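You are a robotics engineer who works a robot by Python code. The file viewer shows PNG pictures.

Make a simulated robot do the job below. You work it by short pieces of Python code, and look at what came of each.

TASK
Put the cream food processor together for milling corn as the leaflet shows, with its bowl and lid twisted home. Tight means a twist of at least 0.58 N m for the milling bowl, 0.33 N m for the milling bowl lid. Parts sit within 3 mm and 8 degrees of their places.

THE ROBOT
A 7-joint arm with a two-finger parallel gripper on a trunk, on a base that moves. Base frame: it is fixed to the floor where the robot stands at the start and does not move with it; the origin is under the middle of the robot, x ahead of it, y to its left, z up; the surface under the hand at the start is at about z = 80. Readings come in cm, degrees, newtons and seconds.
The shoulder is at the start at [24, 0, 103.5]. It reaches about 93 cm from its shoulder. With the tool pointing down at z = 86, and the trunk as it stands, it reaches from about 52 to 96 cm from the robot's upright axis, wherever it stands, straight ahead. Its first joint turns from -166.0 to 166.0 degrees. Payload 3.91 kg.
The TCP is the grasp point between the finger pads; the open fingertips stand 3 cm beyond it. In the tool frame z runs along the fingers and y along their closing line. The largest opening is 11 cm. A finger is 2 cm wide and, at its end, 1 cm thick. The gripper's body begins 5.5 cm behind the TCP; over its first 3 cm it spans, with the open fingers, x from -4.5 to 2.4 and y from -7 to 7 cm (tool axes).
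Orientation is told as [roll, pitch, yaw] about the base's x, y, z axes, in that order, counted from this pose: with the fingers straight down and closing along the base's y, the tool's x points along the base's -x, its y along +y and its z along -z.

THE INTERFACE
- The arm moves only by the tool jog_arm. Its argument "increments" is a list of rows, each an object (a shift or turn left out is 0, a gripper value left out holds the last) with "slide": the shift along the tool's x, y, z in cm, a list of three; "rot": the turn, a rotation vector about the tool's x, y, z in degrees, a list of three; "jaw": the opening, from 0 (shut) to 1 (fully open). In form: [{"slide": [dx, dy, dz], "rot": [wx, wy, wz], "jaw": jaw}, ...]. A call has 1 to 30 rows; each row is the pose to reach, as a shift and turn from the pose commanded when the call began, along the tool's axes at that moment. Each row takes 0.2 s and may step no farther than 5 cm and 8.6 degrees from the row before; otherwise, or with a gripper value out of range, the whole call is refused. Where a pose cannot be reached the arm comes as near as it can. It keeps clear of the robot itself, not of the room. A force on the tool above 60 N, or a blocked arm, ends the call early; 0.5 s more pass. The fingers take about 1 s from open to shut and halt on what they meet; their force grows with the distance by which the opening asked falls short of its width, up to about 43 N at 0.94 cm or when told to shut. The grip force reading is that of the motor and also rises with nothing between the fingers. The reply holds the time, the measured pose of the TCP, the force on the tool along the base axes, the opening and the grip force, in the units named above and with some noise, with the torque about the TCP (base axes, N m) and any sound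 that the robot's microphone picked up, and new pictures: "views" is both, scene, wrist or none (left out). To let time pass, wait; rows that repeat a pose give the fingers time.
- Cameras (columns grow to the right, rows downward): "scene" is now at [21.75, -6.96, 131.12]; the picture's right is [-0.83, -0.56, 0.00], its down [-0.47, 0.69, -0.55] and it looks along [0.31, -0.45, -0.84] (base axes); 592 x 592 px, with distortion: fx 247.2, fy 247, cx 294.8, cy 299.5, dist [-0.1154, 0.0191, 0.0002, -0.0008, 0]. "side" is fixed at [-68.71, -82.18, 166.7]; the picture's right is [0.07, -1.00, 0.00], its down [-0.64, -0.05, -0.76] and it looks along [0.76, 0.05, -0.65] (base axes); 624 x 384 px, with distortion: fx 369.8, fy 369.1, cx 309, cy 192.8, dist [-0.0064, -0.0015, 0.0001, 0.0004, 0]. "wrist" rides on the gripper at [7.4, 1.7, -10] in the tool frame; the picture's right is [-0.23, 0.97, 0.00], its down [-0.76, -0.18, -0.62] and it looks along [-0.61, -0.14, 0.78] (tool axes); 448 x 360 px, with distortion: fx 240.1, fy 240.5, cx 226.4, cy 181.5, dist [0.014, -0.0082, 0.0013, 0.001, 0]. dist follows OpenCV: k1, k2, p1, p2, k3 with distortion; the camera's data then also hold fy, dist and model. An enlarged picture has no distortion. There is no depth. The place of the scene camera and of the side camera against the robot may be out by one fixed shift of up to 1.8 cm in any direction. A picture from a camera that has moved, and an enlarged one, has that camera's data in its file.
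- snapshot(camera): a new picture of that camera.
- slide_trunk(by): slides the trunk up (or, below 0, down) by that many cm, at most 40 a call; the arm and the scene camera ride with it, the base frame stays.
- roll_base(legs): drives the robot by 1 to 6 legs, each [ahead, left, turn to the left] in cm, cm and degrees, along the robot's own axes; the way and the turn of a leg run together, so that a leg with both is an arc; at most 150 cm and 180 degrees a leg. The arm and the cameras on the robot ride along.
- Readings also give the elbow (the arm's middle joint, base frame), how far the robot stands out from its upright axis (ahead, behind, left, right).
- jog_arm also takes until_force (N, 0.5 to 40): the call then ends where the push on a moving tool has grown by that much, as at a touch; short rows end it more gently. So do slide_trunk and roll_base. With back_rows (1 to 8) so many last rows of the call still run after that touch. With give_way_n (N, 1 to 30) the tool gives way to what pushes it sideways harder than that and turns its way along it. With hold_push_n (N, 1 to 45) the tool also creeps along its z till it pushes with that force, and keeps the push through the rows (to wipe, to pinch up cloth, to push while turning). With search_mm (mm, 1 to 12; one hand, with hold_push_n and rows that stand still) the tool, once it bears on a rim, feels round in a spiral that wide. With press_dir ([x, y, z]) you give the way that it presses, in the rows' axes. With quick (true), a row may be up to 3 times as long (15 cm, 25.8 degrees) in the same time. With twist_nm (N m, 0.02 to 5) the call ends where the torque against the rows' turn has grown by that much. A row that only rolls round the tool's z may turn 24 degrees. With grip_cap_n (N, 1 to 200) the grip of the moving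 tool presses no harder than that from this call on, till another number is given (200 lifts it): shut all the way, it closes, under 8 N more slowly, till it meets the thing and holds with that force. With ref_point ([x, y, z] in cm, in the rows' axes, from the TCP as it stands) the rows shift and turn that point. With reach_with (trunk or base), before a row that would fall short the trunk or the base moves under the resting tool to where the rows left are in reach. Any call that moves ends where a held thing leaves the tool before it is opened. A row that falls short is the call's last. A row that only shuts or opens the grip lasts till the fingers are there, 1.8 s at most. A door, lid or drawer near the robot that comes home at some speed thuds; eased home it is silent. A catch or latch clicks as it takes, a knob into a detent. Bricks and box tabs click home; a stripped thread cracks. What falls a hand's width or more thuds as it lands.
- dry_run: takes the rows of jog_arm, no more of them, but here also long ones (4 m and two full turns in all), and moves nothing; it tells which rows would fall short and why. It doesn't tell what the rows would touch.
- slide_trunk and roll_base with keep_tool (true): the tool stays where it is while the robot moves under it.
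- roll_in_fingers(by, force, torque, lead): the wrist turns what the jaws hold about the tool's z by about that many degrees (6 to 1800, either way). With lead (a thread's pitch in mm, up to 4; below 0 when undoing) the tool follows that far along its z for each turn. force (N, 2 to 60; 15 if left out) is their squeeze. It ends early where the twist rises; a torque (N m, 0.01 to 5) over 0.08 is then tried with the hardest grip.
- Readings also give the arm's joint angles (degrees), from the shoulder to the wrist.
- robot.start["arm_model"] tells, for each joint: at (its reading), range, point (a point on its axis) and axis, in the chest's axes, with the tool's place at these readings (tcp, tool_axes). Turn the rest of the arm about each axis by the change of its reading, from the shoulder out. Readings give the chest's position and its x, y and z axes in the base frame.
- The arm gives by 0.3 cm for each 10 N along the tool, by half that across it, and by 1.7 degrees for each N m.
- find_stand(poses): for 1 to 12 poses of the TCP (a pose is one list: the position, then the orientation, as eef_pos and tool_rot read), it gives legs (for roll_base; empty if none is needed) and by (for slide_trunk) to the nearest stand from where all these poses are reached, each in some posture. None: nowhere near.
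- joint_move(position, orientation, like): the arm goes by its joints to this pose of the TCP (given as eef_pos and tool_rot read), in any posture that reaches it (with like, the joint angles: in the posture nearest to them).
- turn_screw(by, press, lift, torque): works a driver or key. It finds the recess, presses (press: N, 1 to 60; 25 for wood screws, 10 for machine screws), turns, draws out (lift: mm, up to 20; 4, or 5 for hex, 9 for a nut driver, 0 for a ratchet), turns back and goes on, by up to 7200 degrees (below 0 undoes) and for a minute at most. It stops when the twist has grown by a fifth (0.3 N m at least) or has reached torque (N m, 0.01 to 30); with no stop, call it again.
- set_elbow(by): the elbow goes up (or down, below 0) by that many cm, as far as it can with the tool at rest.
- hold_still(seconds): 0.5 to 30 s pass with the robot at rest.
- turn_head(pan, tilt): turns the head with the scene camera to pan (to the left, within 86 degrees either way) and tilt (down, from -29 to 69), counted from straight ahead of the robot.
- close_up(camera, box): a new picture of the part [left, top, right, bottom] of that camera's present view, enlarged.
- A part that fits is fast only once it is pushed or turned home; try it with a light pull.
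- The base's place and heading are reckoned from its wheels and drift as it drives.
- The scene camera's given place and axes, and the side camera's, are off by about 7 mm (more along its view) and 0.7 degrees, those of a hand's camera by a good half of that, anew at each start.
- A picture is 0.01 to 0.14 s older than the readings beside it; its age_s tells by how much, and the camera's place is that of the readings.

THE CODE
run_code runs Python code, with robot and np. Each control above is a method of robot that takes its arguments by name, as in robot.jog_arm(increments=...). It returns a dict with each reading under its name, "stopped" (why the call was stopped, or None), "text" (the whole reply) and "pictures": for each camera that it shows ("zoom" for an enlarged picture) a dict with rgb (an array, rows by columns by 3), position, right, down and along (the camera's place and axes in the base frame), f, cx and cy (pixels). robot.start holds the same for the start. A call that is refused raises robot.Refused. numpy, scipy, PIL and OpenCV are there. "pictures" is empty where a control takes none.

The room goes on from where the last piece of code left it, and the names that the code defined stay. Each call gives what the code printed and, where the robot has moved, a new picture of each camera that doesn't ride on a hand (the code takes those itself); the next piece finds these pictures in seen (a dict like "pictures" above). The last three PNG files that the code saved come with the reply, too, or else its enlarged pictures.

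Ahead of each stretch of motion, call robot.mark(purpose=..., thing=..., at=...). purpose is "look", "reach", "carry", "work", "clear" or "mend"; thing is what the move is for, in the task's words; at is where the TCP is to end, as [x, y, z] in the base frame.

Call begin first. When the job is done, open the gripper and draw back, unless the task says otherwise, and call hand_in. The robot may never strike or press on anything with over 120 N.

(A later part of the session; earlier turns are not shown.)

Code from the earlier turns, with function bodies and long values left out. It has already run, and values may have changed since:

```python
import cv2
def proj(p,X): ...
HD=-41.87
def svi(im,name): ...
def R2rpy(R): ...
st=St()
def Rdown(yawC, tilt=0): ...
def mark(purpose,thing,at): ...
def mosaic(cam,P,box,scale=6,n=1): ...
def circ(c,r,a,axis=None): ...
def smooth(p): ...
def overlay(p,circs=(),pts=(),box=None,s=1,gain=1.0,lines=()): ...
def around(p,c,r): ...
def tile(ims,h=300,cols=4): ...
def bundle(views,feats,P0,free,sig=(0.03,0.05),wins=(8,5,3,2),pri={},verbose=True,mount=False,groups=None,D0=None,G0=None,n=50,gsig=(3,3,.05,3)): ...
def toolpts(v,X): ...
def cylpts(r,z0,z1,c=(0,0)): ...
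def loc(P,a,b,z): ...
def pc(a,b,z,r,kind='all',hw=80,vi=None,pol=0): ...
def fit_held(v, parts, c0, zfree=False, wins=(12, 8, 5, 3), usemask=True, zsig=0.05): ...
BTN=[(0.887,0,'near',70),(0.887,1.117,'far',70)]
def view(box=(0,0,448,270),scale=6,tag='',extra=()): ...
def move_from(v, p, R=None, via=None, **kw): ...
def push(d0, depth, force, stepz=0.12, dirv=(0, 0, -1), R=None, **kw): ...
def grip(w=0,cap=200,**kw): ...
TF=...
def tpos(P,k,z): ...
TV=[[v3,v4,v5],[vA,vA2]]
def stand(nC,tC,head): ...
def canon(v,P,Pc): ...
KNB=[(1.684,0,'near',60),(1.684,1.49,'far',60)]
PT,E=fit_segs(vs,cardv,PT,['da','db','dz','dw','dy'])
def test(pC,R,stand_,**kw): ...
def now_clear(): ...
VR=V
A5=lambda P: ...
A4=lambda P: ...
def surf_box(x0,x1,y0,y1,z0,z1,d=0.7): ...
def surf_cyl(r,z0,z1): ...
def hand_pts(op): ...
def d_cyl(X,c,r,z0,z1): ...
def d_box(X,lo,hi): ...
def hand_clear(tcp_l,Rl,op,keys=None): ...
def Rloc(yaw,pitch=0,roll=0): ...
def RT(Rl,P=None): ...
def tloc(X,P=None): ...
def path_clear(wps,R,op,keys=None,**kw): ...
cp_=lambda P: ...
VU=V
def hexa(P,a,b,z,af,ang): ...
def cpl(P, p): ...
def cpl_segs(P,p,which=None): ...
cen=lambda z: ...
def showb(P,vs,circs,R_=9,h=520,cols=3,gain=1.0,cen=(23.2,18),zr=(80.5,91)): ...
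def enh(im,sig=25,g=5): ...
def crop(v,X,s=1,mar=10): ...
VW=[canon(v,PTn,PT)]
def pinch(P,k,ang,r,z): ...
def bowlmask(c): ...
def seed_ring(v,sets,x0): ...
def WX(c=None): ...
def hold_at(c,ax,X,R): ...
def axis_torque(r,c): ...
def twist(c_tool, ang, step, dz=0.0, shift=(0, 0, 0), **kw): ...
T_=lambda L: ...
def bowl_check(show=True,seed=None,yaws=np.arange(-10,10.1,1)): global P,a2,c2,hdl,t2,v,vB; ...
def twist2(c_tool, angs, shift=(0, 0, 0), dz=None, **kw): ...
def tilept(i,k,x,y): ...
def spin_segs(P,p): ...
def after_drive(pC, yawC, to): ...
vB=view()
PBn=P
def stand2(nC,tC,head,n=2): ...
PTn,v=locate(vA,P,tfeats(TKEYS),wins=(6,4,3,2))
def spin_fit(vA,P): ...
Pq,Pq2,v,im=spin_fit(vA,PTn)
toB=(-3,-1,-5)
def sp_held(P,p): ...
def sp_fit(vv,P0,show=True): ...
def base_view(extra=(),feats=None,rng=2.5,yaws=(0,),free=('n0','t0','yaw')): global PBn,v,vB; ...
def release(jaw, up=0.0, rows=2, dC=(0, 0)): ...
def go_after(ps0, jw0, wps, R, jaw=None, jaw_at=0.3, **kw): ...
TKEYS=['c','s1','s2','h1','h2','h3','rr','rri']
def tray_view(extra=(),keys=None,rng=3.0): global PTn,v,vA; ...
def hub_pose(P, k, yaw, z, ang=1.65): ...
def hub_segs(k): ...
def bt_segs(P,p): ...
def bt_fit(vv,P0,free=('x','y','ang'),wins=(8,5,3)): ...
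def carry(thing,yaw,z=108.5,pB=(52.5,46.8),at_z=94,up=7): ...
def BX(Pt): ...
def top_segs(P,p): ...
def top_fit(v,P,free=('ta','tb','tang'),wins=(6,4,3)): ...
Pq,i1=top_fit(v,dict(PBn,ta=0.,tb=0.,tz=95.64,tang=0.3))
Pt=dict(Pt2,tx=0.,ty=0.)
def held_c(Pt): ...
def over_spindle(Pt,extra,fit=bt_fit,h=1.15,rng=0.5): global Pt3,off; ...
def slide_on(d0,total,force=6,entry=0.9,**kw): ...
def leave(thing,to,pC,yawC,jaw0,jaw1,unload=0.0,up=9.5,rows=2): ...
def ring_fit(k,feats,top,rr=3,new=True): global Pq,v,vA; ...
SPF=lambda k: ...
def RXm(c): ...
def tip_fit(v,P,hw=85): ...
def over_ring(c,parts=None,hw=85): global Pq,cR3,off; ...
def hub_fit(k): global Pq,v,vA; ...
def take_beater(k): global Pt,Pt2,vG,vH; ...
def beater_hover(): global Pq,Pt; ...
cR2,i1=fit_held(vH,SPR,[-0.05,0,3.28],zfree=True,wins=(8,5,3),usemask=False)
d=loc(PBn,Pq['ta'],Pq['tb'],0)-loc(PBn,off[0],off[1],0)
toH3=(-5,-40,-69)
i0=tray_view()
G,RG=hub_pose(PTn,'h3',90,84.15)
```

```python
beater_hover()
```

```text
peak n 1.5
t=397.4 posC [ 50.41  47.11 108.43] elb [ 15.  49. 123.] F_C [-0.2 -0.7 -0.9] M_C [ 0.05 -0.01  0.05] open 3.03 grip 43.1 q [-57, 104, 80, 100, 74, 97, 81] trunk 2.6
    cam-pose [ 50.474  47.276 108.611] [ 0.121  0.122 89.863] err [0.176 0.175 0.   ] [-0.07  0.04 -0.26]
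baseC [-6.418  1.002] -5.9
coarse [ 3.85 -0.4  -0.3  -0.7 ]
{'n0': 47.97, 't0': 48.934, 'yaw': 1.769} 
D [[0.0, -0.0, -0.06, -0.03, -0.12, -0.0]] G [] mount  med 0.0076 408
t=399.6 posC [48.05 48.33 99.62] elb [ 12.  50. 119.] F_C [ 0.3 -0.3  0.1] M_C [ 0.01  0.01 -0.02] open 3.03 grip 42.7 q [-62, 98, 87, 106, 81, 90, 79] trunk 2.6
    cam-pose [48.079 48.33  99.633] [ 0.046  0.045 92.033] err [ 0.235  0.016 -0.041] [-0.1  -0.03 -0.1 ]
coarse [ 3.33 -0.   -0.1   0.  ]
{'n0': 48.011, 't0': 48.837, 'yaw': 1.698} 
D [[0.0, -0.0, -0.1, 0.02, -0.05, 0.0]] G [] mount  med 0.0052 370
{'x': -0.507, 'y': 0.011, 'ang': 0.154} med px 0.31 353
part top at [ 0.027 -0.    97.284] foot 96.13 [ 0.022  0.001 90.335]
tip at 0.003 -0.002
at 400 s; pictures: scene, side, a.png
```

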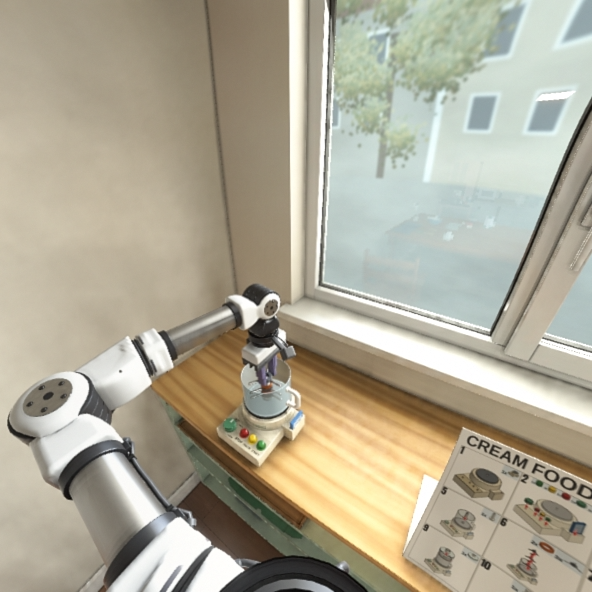

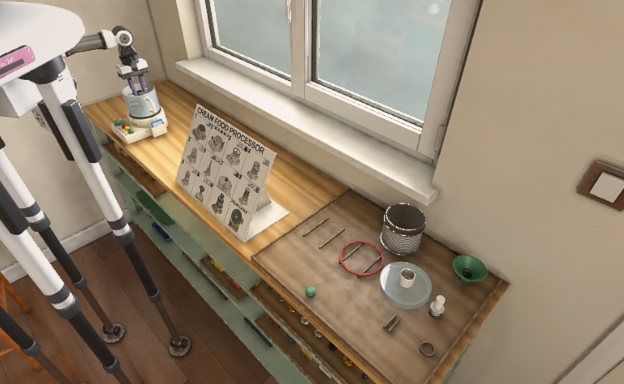

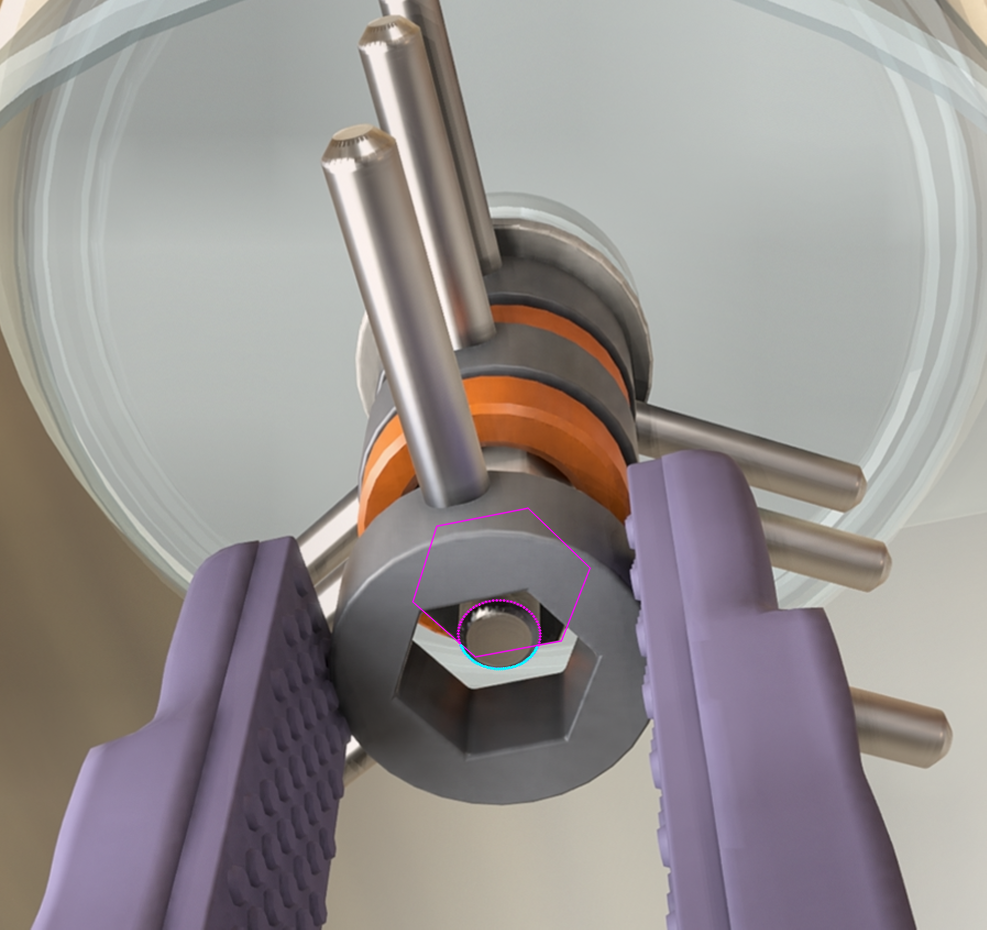

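```python
d=loc(PBn,Pq['ta'],Pq['tb'],0)-loc(PBn,off[0],off[1],0)
r=slide_on(d,off[2]-1.15-94.55,entry=1.2)
svi(over_spindle(Pt,BX(Pt)),'a.png')
```

```text
t=403.0 posC [47.88 48.4  98.1 ] elb [ 12.  50. 119.] F_C [-0.6  0.2  1.1] M_C [ 0.01 -0.01  0.06] open 3.03 grip 42.7 q [-62, 97, 89, 107, 83, 89, 79] trunk 2.6
   STOP: stopped in row 14: the force on the tool changed by as much as was asked; the commanded pose now lies on the row's line, as far along as the tool got {}
    cam-pose [47.93  48.39  98.172] [ 0.149  0.102 92.038] err [0. 0. 0.] [0. 0. 0.]
None
coarse [ 3.15 -0.2   0.1   0.  ]
{'n0': 47.873, 't0': 48.935, 'yaw': 1.732} 
D [[0.0, -0.0, -0.07, 0.02, -0.06, -0.0]] G [] mount  med 0.0049 361
{'x': -0.51, 'y': 0.008, 'ang': 0.18} med px 0.37 349
part top at [ 0.007 -0.035 95.83 ] foot 94.68 [ 0.111  0.048 90.305]
at 403 s; pictures: scene, side, a.png
```

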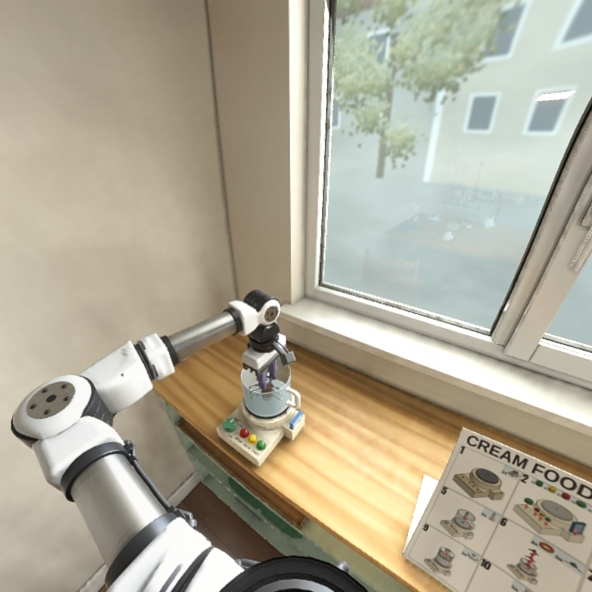

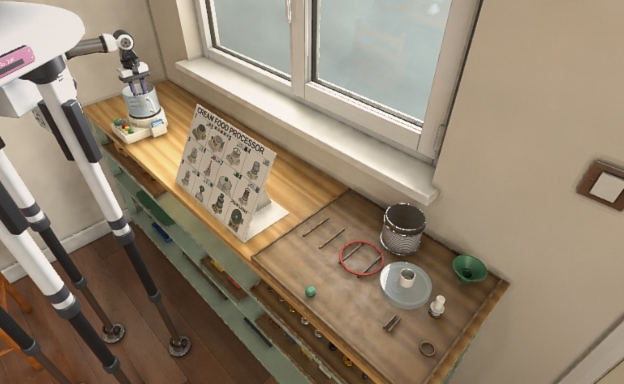

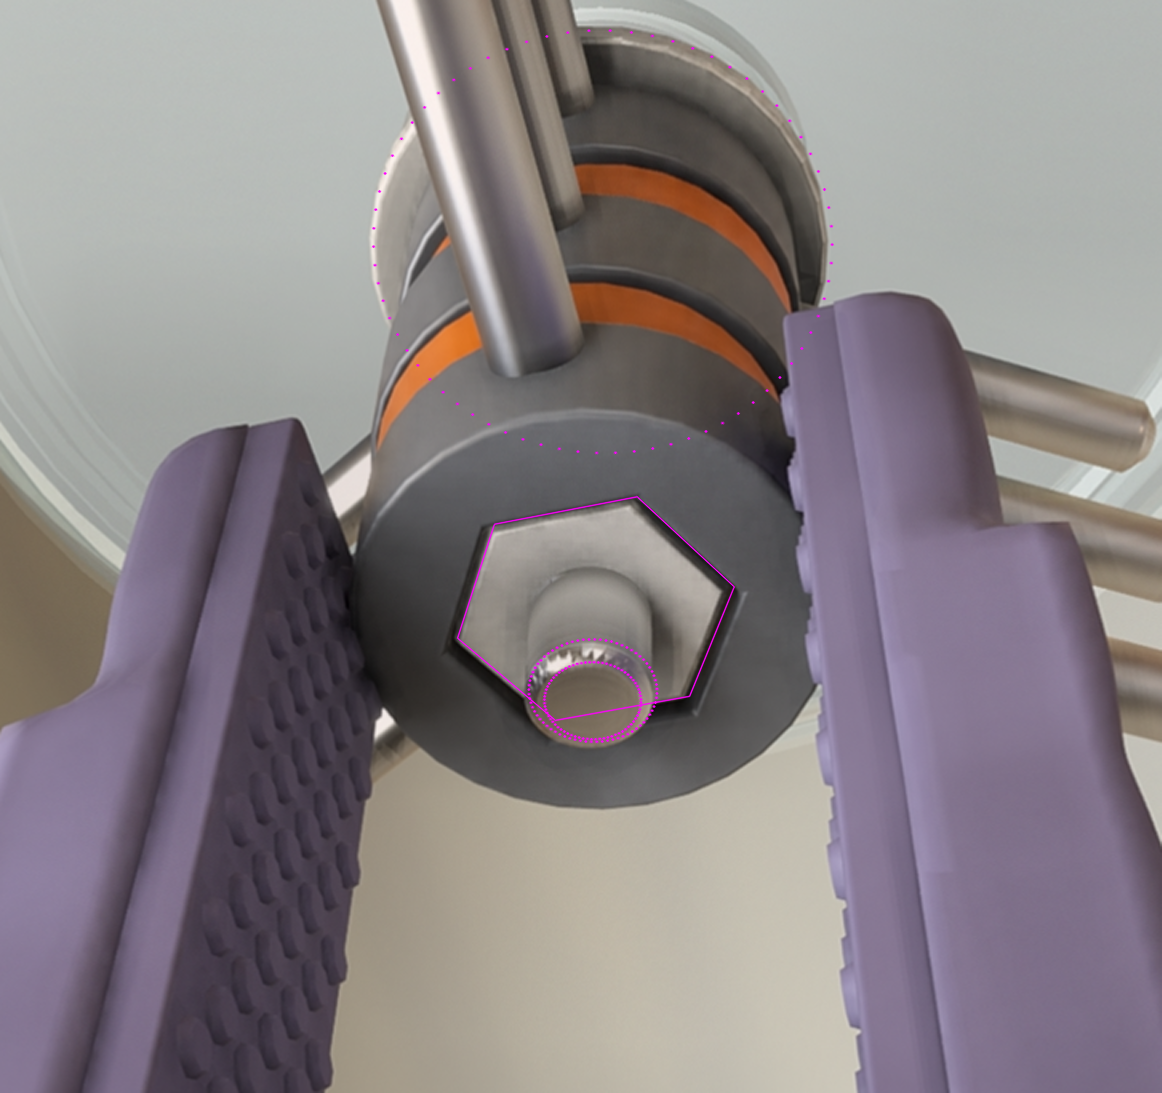

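```python
for to in[(-6,-36,-70),(-6,-40,-67),(-7,-42,-65)]: test([45,-66.2,84.1],Rdown(30),to,qs=np.array([-60,92,98,115,90,82,60.]))
print([ (f[0](PT)[0][2].round(2),round(float(f[0](PT)[1]),3)) for f in TF['c']]);print(BTN,KNB)
```

```text
(-6, -36, -70) q [-61, 89, 106, 130, 102, 79, 51] err 0.00 elbow [ 47. -31. 112.] {'upper': 5.4, 'fore': 6.0, 'hand': 19.8, 'cam': 28.4}
(-6, -40, -67) q [-63, 89, 107, 134, 103, 79, 52] err 0.00 elbow [ 46. -31. 112.] {'upper': 6.4, 'fore': 6.8, 'hand': 19.8, 'cam': 28.4}
(-7, -42, -65) q [-63, 89, 107, 134, 103, 79, 55] err 0.00 elbow [ 45. -31. 112.] {'upper': 7.7, 'fore': 7.8, 'hand': 19.8, 'cam': 28.4}
[(np.float64(80.81), 1.385), (np.float64(82.19), 1.385)]
[(0.887, 0, 'near', 70), (0.887, 1.117, 'far', 70)] [(1.684, 0, 'near', 60), (1.684, 1.49, 'far', 60)]
at 403 s; pictures: none, as the robot has not moved
```

```python
toCp=(-7,-41,-66)
leave('beater',toCp,[47.0,-66,112.5],31,4.2,4.2,up=6)
mark('reach','green cap',tpos(PTn,'c',84.2))
r=stand(*toCp)
i0=tray_view(keys=['c','rr','rri','v'])
RG=RT(Rloc(30));G=tpos(PTn,'c',84.2)
r=move_from(v,G+[0,0,2.3],RG,via=[G+[0,0,9]],step=3.8);now_clear()
svi(i0,'a.png');svi(ring_fit('c',TF['c'],82.3,rr=2.6),'b.png')
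```

```text
t=405.6 posC [ 41.9   35.48 112.32] elb [  9.  48. 127.] F_C [-0.1  1.3 -0.7] M_C [ 0.05 -0.02 -0.01] open 4.15 grip 0.0 q [-67, 108, 68, 124, 62, 97, 64] trunk 2.6
    cam-pose [ 42.017  35.634 112.32 ] [ 0.025 -0.393 90.135] err [-0.076  0.174 -0.18 ] [ 0.31 -0.24 -0.15]
swing: max n 59.6, nearest to leaflet top 0.2, end [ 47.4 -65.1]
peak n 0.7
t=409.5 posC [ 45.17 -61.65 112.31] elb [ 39. -26. 127.] F_C [ 0.4 -1.  -0.2] M_C [-0.01  0.   -0.01] open 4.15 grip 0.1 q [-67, 108, 68, 124, 62, 97, 64] trunk 2.6
    cam-pose [ 45.225 -61.581 112.353] [ 0.032 -0.262 32.267] err [ 0.107  0.157 -0.18 ] [-0.04 -0.39 -0.15]
baseC [ -9.514 -39.172] -63.4
coarse [ 2.99 -0.6  -0.9   0.  ]
{'n0': 50.54, 't0': -70.441, 'yaw': 0.502} 
D [[-0.0, -0.0, 0.03, 0.02, -0.01, 0.0]] G [] mount  med 0.0061 314
t=411.7 posC [ 40.57 -64.64  86.29] elb [ 43. -30. 115.] F_C [-0.9 -0.4  0.2] M_C [0.02 0.02 0.01] open 4.15 grip 0.0 q [-58, 94, 105, 136, 98, 76, 49] trunk 2.6
    cam-pose [ 40.594 -64.672  86.286] [ 0.054  0.018 30.683] err [ 0.151  0.16  -0.38 ] [ 0.02 -0.39  0.03]
clear {'upper': 6.8, 'fore': 7.1, 'hand': 19.9, 'cam': 28.8}
coarse [ 3.97 -0.06  0.1   0.  ]
{'n0': 50.489, 't0': -70.343} 
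D [[0.0, -0.0, 0.02, -0.0, 0.0, -0.0]] G [] mount  med 0.0072 160
tcp from part [ 0.106 -0.052 86.312]
at 412 s; pictures: scene, side, a.png, b.png
```

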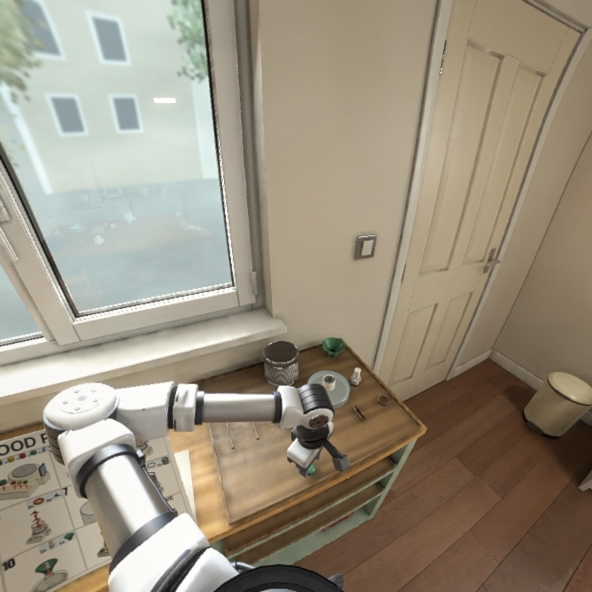

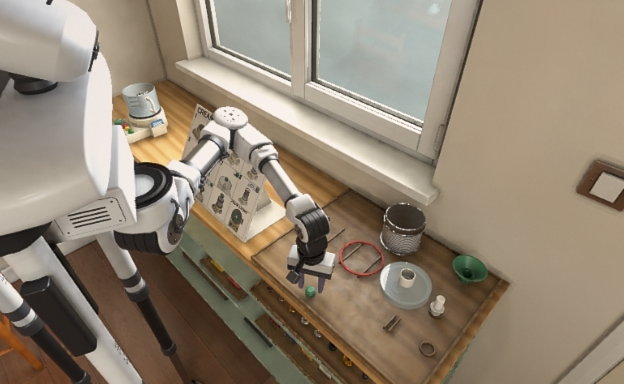

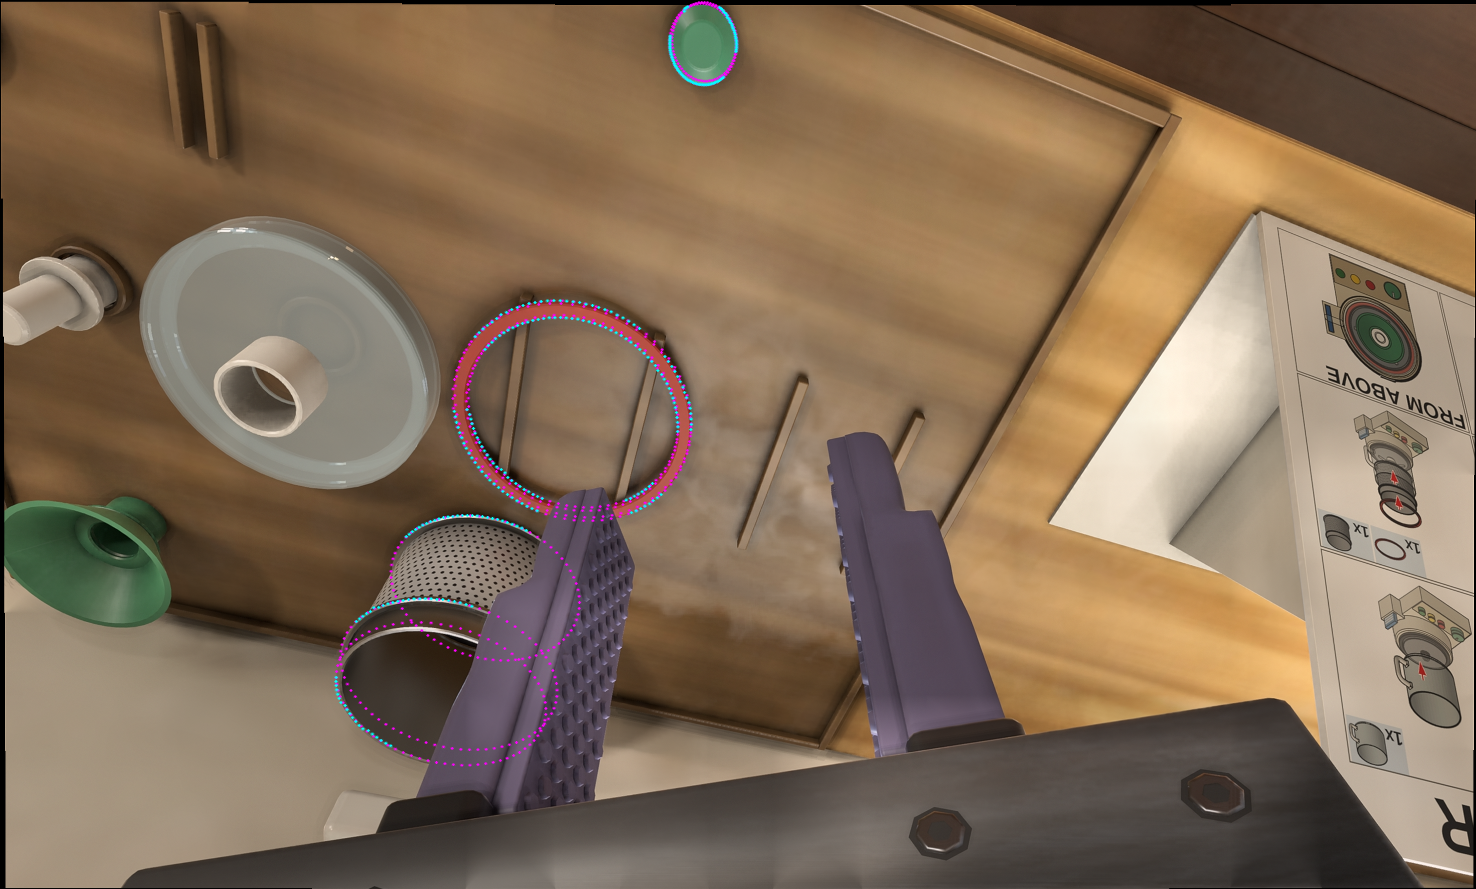

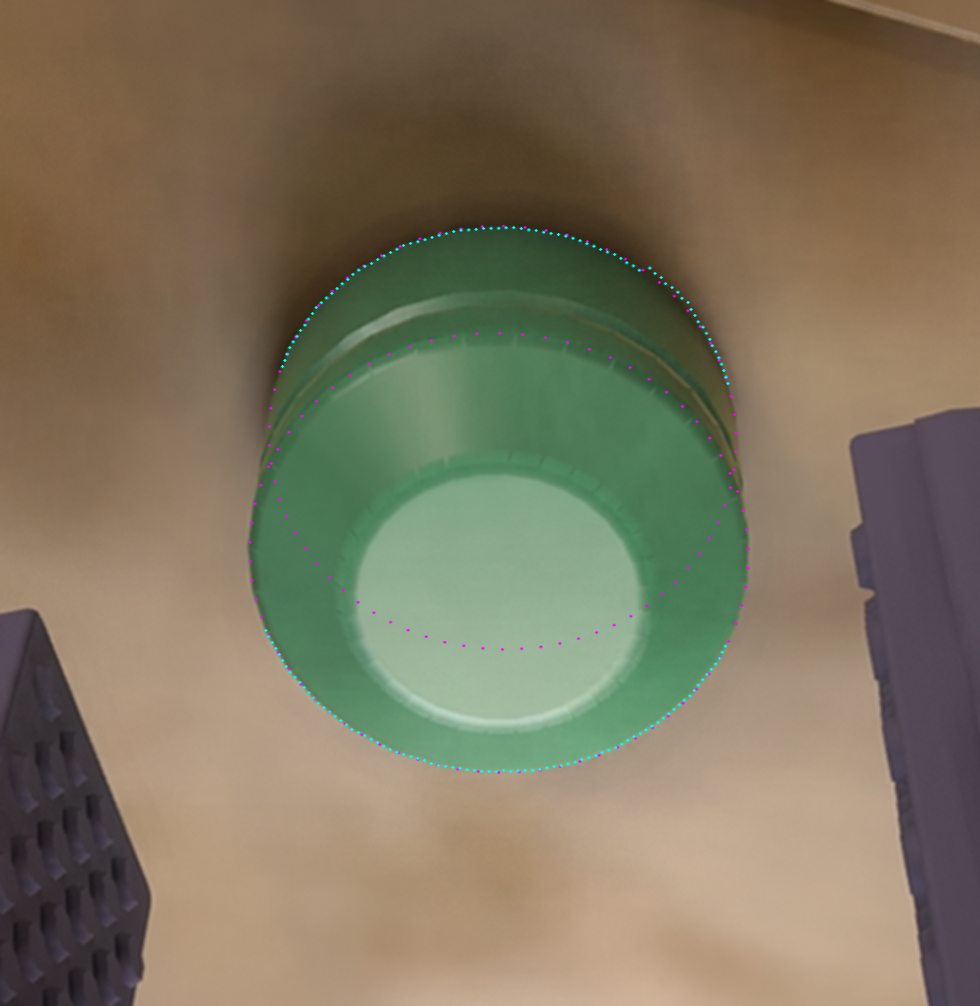

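```python
VW.append(canon(v,Pq,PT))
r=move_from(v,tpos(Pq,'c',84.15),RG,step=1.0,jaw=3.6)
r=grip(0,200)
CAP=[(1.385,0.04,'near',60),(1.385,1.42,'far',60)]
if 2.6<st.open<2.85:
    TKEYS.remove('c');carry('green cap',92,at_z=99)
vH=view();cR2,i1=fit_held(vH,CAP,[0.0,0,3.38],zfree=True,wins=(10,6,4,3),usemask=False);svi(i1,'a.png')
```

```text
t=413.3 posC [ 40.55 -64.55  84.2 ] elb [ 43. -30. 115.] F_C [-0.6  0.  -0.6] M_C [ 0.02 -0.02  0.  ] open 3.56 grip 0.0 q [-58, 92, 108, 135, 102, 75, 50] trunk 2.6
    cam-pose [ 40.588 -64.385  84.196] [ 0.023  0.028 30.126] err [ 0.251  0.395 -0.308] [ 0.05 -0.37 -0.35]
t=414.1 posC [ 40.55 -64.54  84.2 ] elb [ 43. -30. 115.] F_C [-0.2 -0.2 -0.2] M_C [ 0.02 -0.01  0.01] open 2.67 grip 42.9 q [-58, 92, 108, 135, 102, 75, 50] trunk 2.6
     {'mean force': [0.15, -0.03, 0.19]}
    cam-pose [ 40.596 -64.38   84.195] [ 0.017  0.032 30.123] err [ 0.259  0.401 -0.309] [ 0.04 -0.36 -0.35]
t=416.6 posC [ 60.5  -61.01 108.31] elb [ 42. -30. 125.] F_C [-0.5 -0.6  0.4] M_C [ 0.01 -0.01  0.02] open 2.67 grip 43.5 q [-59, 107, 82, 100, 72, 94, 81] trunk 2.6
    cam-pose [ 60.55  -61.028 108.306] [-0.053 -0.187 34.655] err [ 0.285  0.382 -0.194] [-0.08 -0.18 -0.18]
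swing: max n 73.6, nearest to leaflet top 11.6, end [52.1 47.3]
held [-0.266 -0.002  3.713] med 0.0138 [23, 36]
at 417 s; pictures: scene, side, a.png
```

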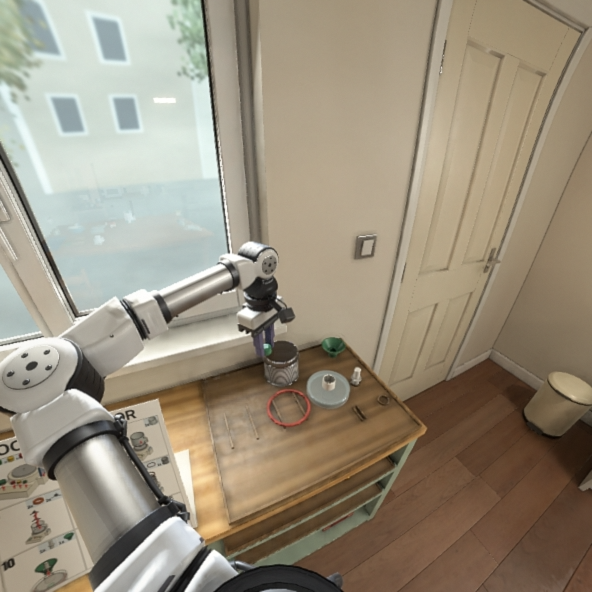

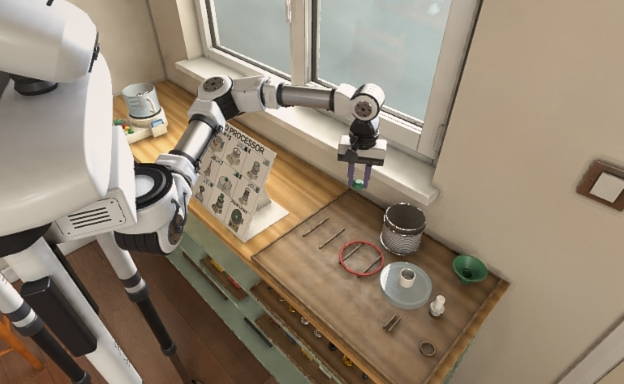

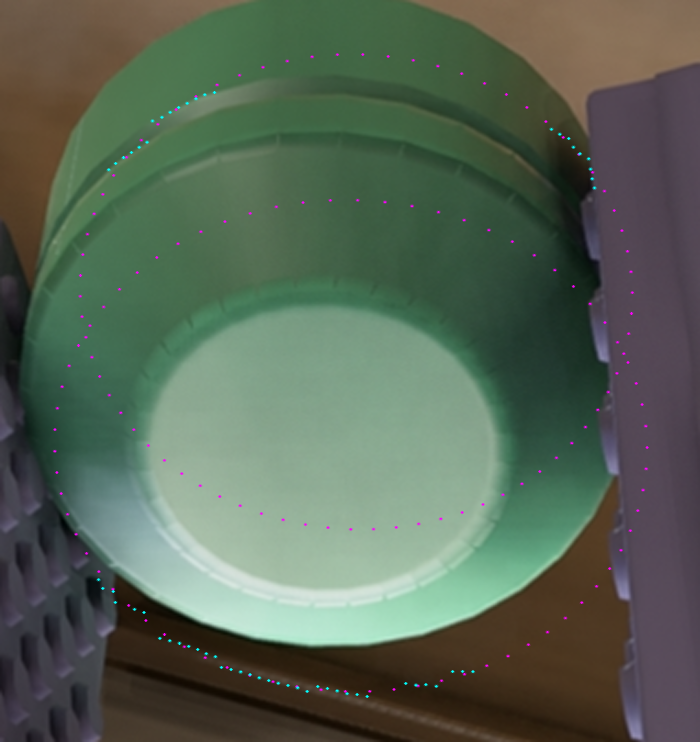

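```python
cR2,i1=fit_held(vH,CAP,[0.27,0,3.42],zfree=False,wins=(8,6,4,3),usemask=False)
cR3,i2=fit_held(vH,CAP,cR2,zfree=True,wins=(4,3),usemask=False);svi(tile([i1,i2],h=700,cols=2),'a.png')
```

```text
held [0.254 0.014 3.42 ] med 0.01 [52, 60]
held [ 0.144 -0.02   3.57 ] med 0.0019 [60, 60]
at 417 s; pictures: a.png
```

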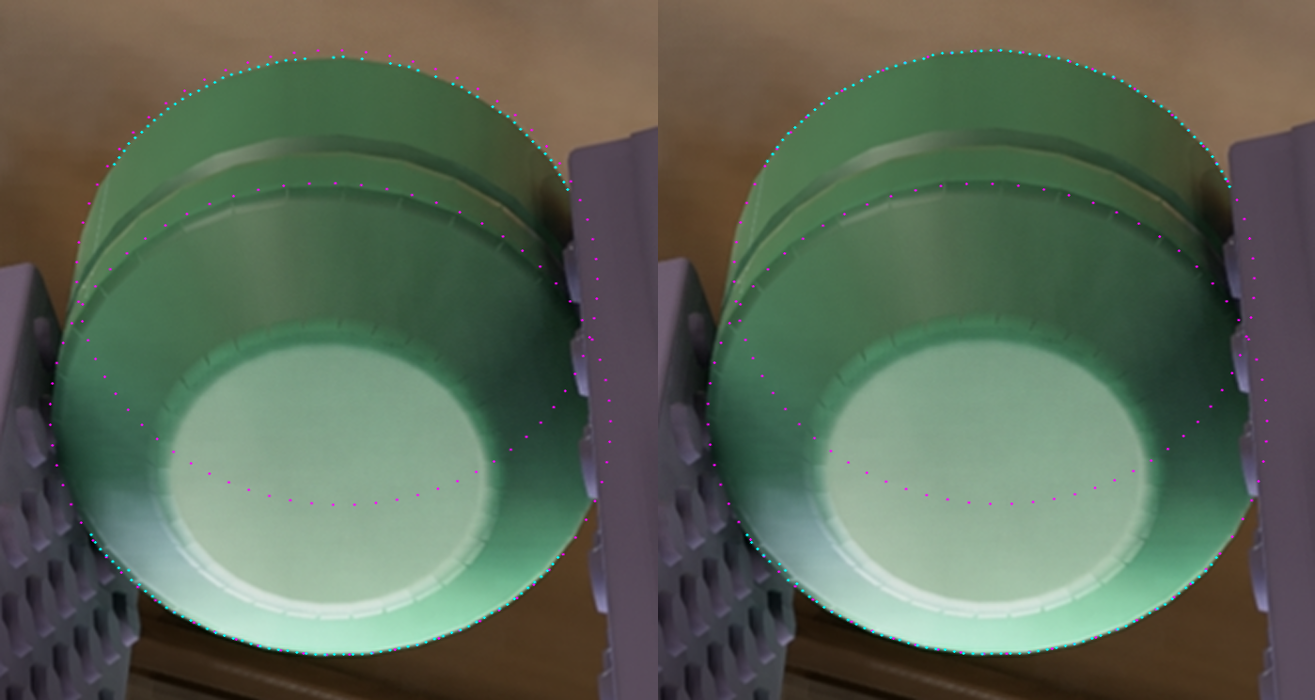

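```python
CAP=[(1.385,0.05,'near',60),(1.385,1.41,'far',60)]
cR2,i1=fit_held(vH,CAP,[0.21,0,3.46],zfree=False,wins=(4,3),usemask=False)
CX_=lambda c:[cylpts(1.5,c[2]-1.85,c[2]+0.05,c[:2])]
r=stand(*toB)
i0=base_view(CX_(cR2),yaws=(-0.7,0,0.7));Pq,E=tip_fit(v,PBn,100)
RB=RT(Rloc(92),PBn);tp=loc(PBn,Pq['ta'],Pq['tb'],97.1)-RB@cR2
r=move_from(v,tp,RB,via=[tp+[0,0,4]],step=3.0)
def over_cap():
    global off,cR3,Pq
    im=base_view(CX_(cR2),rng=0.5);cR3,_=fit_held(vB,CAP,cR2,wins=(4,3),usemask=False)
    off=tloc(toolpts(v,cR3),PBn);print('foot at',off,R2rpy(v['tR'])-[0,0,HD+PBn['yaw']])
    return overlay(v,[(loc(PBn,0,0,95.79),1.568),(loc(PBn,0,0,90.47),1.9),(toolpts(v,cR3-[0,0,0.05]),1.385)],box=around(v,loc(PBn,0,0,95),4.2),s=1.3,gain=1.3)
svi(over_cap(),'a.png')
```

```text
held [ 0.21  -0.001  3.46 ] med 0.0098 [60, 60]
peak n 1.3
t=420.4 posC [ 46.1   50.8  108.23] elb [ 10.  50. 125.] F_C [-0.6  0.2  0.1] M_C [-0.01  0.03  0.  ] open 2.67 grip 42.5 q [-59, 107, 82, 100, 72, 94, 81] trunk 2.7
    cam-pose [ 46.166  50.896 108.272] [ 0.056 -0.337 94.477] err [-0.187  0.439 -0.193] [ 0.12 -0.15 -0.18]
baseC [-8.068  0.866] -3.6
coarse [ 2.8 -0.4  0.3  0. ]
{'n0': 47.473, 't0': 49.226, 'yaw': 1.692} 
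D [[0.0, -0.0, -0.02, -0.09, -0.09, 0.0]] G [] mount  med 0.0074 302
tip at 0.009 0.058
t=422.2 posC [ 47.51  49.42 100.51] elb [ 11.  51. 121.] F_C [-0.6  0.2 -0.5] M_C [-0.02 -0.03 -0.03] open 2.67 grip 43.1 q [-57, 101, 89, 103, 79, 88, 78] trunk 2.7
    cam-pose [ 47.354  49.558 100.492] [-0.224  0.112 93.632] err [-0.324  0.467 -0.297] [-0.21 -0.35 -0.23]
coarse [ 3.44 -0.1  -0.1   0.  ]
{'n0': 47.393, 't0': 49.165, 'yaw': 2.071} 
D [[0.0, 0.0, -0.04, -0.01, -0.07, -0.0]] G [] mount  med 0.0078 383
held [ 0.207 -0.002  3.46 ] med 0.0167 [60, 60]
foot at [ 0.06   0.125 97.001] [-0.288  0.076 91.562]
at 422 s; pictures: scene, side, a.png
```

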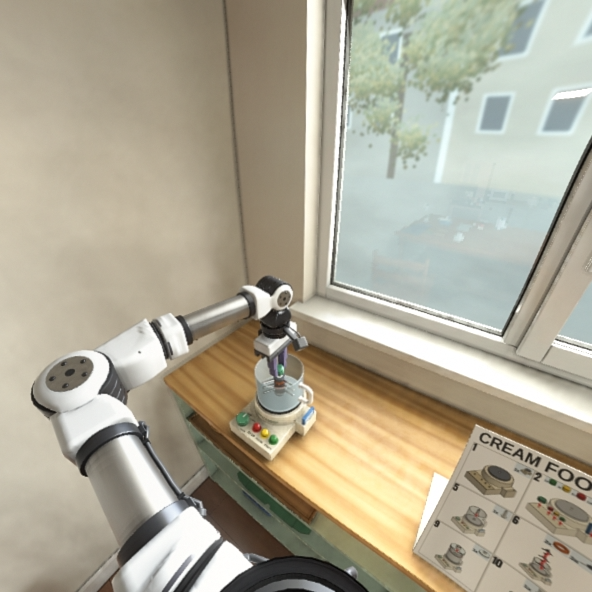

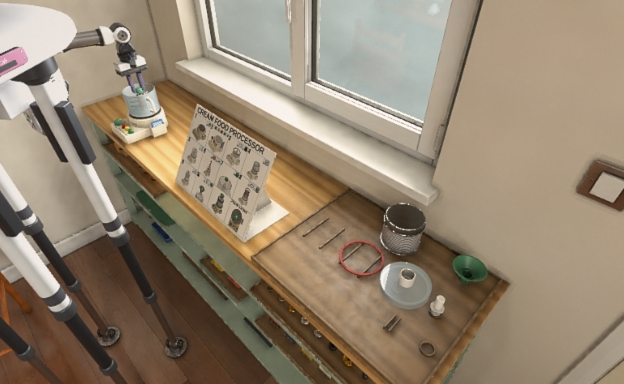

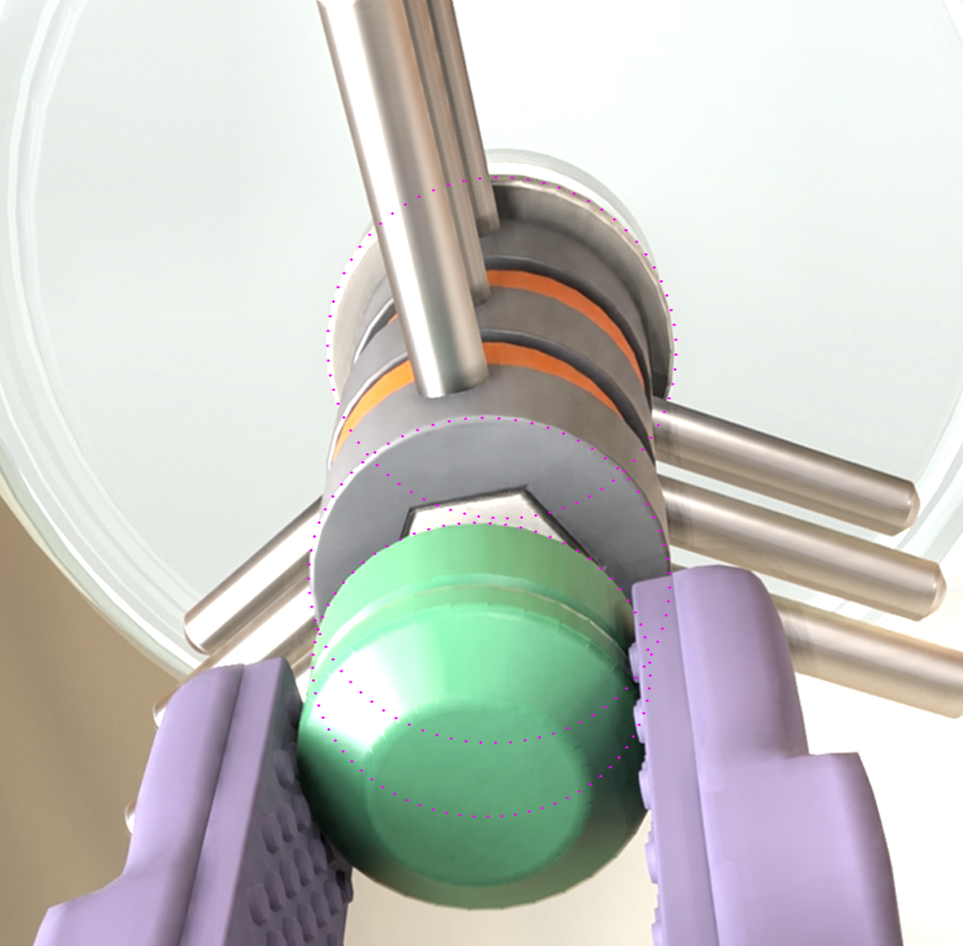

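```python
mark('work','green cap',loc(PBn,0,0,99.25))
d=loc(PBn,0,0.01,0)-loc(PBn,off[0],off[1],0);d[2]=-0.1
r=push(d,1.9,17,stepz=0.12);print(r.get('heard'))
svi(over_cap(),'a.png')
```

```text
t=425.8 posC [47.31 49.39 99.36] elb [ 11.  51. 120.] F_C [-0.5  0.7 14.9] M_C [-0.01  0.09 -0.02] open 2.67 grip 42.6 q [-57, 100, 90, 104, 80, 87, 78] trunk 2.7
     {'heard': 'snap'}
    cam-pose [47.447 49.411 99.303] [-0.243 -0.046 93.613] err [-0.175  0.437  0.514] [-0.09 -0.46 -0.25]
snap
coarse [ 3.29 -0.    0.1   0.  ]
{'n0': 47.437, 't0': 49.269, 'yaw': 2.015} 
D [[0.0, 0.0, -0.03, -0.02, -0.07, 0.0]] G [] mount  med 0.0064 365
held [ 0.203 -0.007  3.46 ] med 0.0106 [60, 60]
foot at [-0.009 -0.065 95.838] [-0.306 -0.071 91.599]
at 426 s; pictures: scene, side, a.png
```

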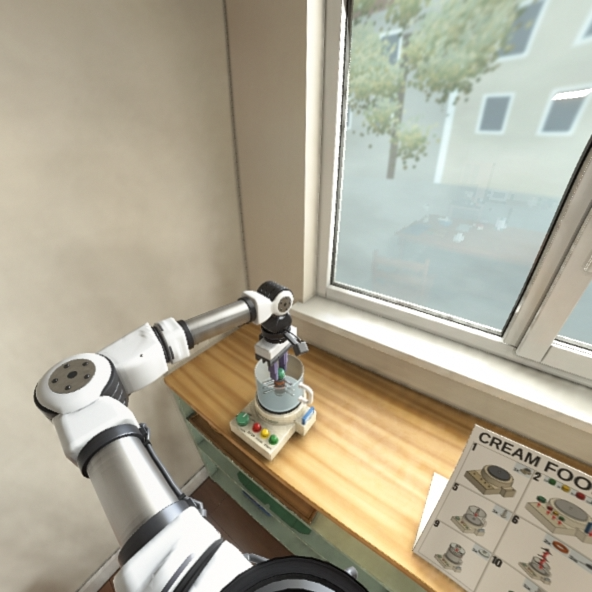

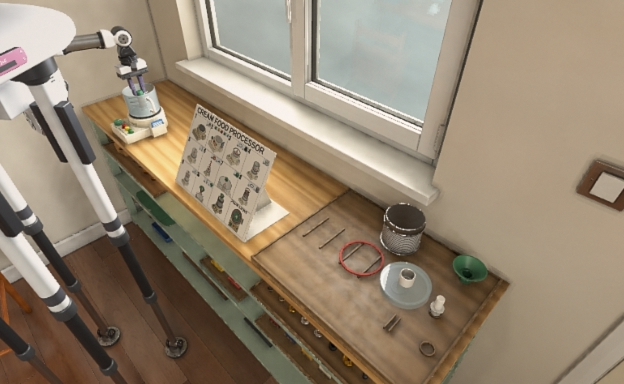

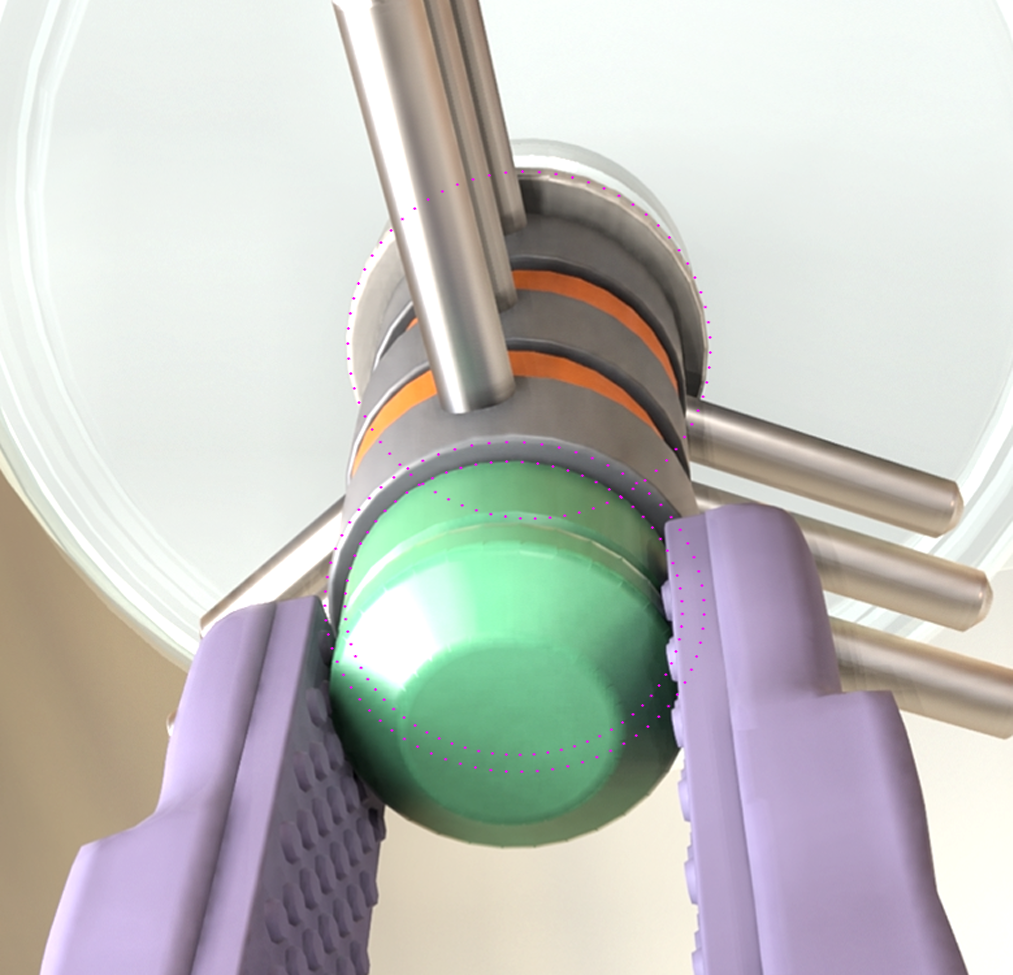

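```python
print({k:round(float(x),3) for k,x in PT.items() if k[0] in 'vrfl'})
allT=VR+VU[4:]+VW+[canon(TV[-1][0],PTn,PT)][:0]
ims=[];idx=[]
for i,v_ in enumerate(allT):
    X=np.vstack([circ(tpos(PT,'v',z),6.6,np.arange(0,360,30)) for z in(80.5,91.3)])
    if ((X-v_['position'])@v_['along']).min()<1: continue
    H_,W_=v_['rgb'].shape[:2];c=proj(v_,tpos(PT,'v',87))
    if 0<c[0]<W_ and 0<c[1]<H_-200:
        ims.append(crop(v_,X));idx.append(i);print(i,tloc(v_['position'],PT).round(1),ims[-1].shape)
u=proj(seen['side'],tpos(PT,'v',86));zs=mosaic('side',seen['side'],[u[0]-30,u[1]-32,u[0]+30,u[1]+32],scale=11,n=3);ims.append(zs['rgb'])
t_=tile(ims,h=480,cols=4);print(t_.shape);s_=min(1,1650/t_.shape[1]);svi(cv2.resize(t_,None,fx=s_,fy=s_),'a.png')
```

```text
{'rb': -6.739, 'rk': 1.687, 'rc': 1.39, 'ra': -9.644, 'rra': 8.733, 'rrb': 3.994, 'va': 23.385, 'vb': 0.853, 'fa': 24.557, 'fb': -20.353, 'la': 9.3, 'lb': -9.7}
2 [-16.8  -7.2 123. ] (480, 439, 3)
3 [-13.5  -0.4 122.2] (493, 419, 3)
4 [-15.1   1.4 122.2] (492, 416, 3)
5 [  0.3  12.2 122.5] (575, 500, 3)
7 [  4.3  -6.3 120.9] (636, 566, 3)
8 [ 14.4 -13.   96.6] (1340, 885, 3)
11 [ -5.7 -28.4 122.7] (471, 397, 3)
(960, 1668, 3)
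at 426 s; pictures: a.png
```

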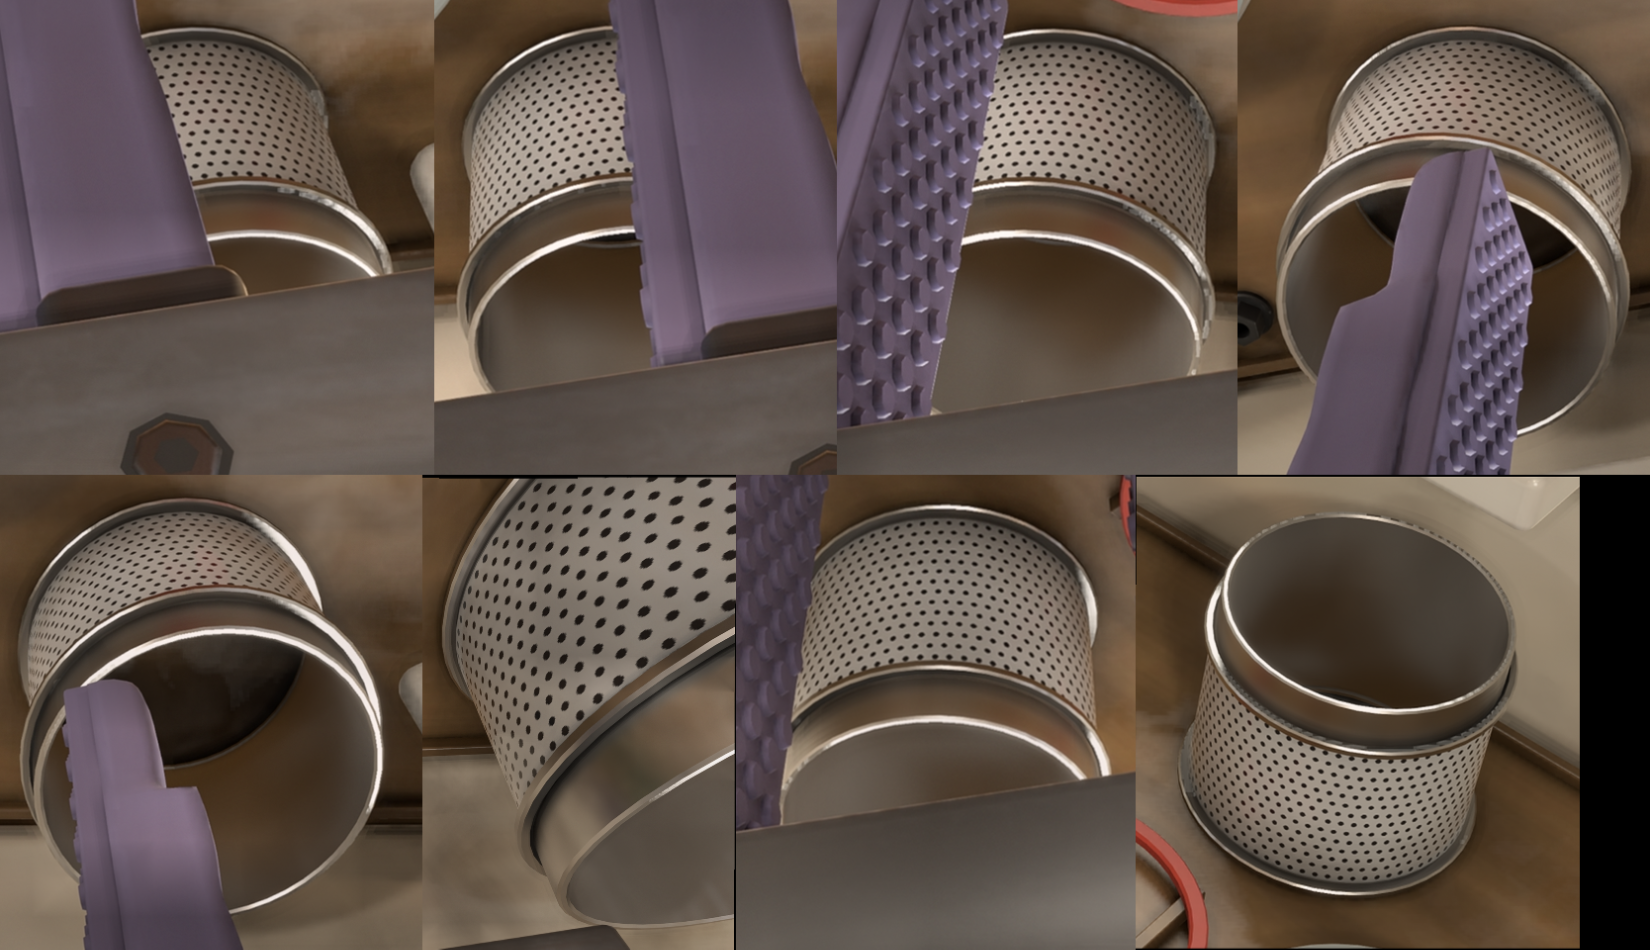

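```python
vsV=[allT[i] for i in(4,5,7,8,11)]
best=[]
for r_ in np.arange(5.4,5.85,0.05):
    for z in np.arange(90.6,92.0,0.1):
        sc_=0
        for v_ in vsV:
            c=tpos(PT,'v',z);uv=proj(v_,circ(c,r_,np.arange(0,360,4)));H_,W_=v_['rgb'].shape[:2];ok=(uv[:,0]>5)&(uv[:,0]<W_-5)&(uv[:,1]>5)&(uv[:,1]<H_-5);uv=uv[ok];uv=uv[v_['mask'](uv)]
            g=smooth(v_).mean(-1) if False else None
            if '_g' not in v_: v_['_g']=cv2.GaussianBlur(v_['rgb'].astype(np.float32).mean(-1),(0,0),1.5)
            sc_+=v_['_g'][uv[:,1].astype(int),uv[:,0].astype(int)].mean() if len(uv) else 0
        best.append((sc_,round(r_,2),round(z,2)))
print(sorted(best)[::-1][:6])
_,r_,z=sorted(best)[-1]
Pv=dict(PT,vz=z,vro=r_+0.1,vri=r_-0.1,vbz=89.2,vbr=6.12,vfr=6.1)
Fv=[pc('va','vb','vz','vro','all',0,None,-1),pc('va','vb','vz','vri','all',0,None,1),pc('va','vb',80.85,'vfr','near',70),pc('va','vb','vbz','vbr','near',100,None,-1)]
Pv,Vv,Ev=bundle(vsV,Fv,Pv,['va','vb','vz','vro','vri','vfr','vbz','vbr'],sig=(0.03,0.05),wins=(5,4,3,2),n=80)
ims=[]
for i,v_ in enumerate(Vv):
    uv=proj(v_,np.vstack([circ(tpos(PT,'v',z),6.6,np.arange(0,360,30)) for z in(80.5,91.6)]));H_,W_=v_['rgb'].shape[:2]
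    ims.append(overlay(v_,[f[0](Pv) for f in Fv],[e for _,j,e in Ev if j==i],box=[max(0,uv[:,0].min()),max(0,uv[:,1].min()),min(W_,uv[:,0].max()),min(H_,uv[:,1].max())],s=1.5))
t_=tile(ims[1:4],h=800,cols=3);s_=min(1,1700/t_.shape[1]);svi(cv2.resize(t_,None,fx=s_,fy=s_),'a.png')
```

```text
[(np.float32(822.72015), np.float64(5.55), np.float64(91.1)), (np.float32(794.97565), np.float64(5.5), np.float64(91.0)), (np.float32(788.46625), np.float64(5.6), np.float64(91.1)), (np.float32(778.7314), np.float64(5.6), np.float64(91.2)), (np.float32(769.8834), np.float64(5.55), np.float64(91.0)), (np.float32(767.9984), np.float64(5.5), np.float64(91.1))]
{'va': 23.47, 'vb': 0.886, 'vz': 91.01, 'vro': 5.651, 'vri': 5.49, 'vfr': 6.108, 'vbz': 89.11, 'vbr': 6.135} 
D [[-0.0, 0.02, 0.01, 0.04, 0.01, 0.01], [0.05, 0.01, -0.0, 0.05, -0.01, 0.04], [0.01, -0.0, 0.02, 0.01, -0.03, -0.0], [-0.03, -0.01, -0.04, 0.02, 0.02, 0.01], [-0.03, -0.01, -0.05, 0.02, 0.05, -0.01]] G [] mount  med 0.0069 851
at 426 s; pictures: a.png
```

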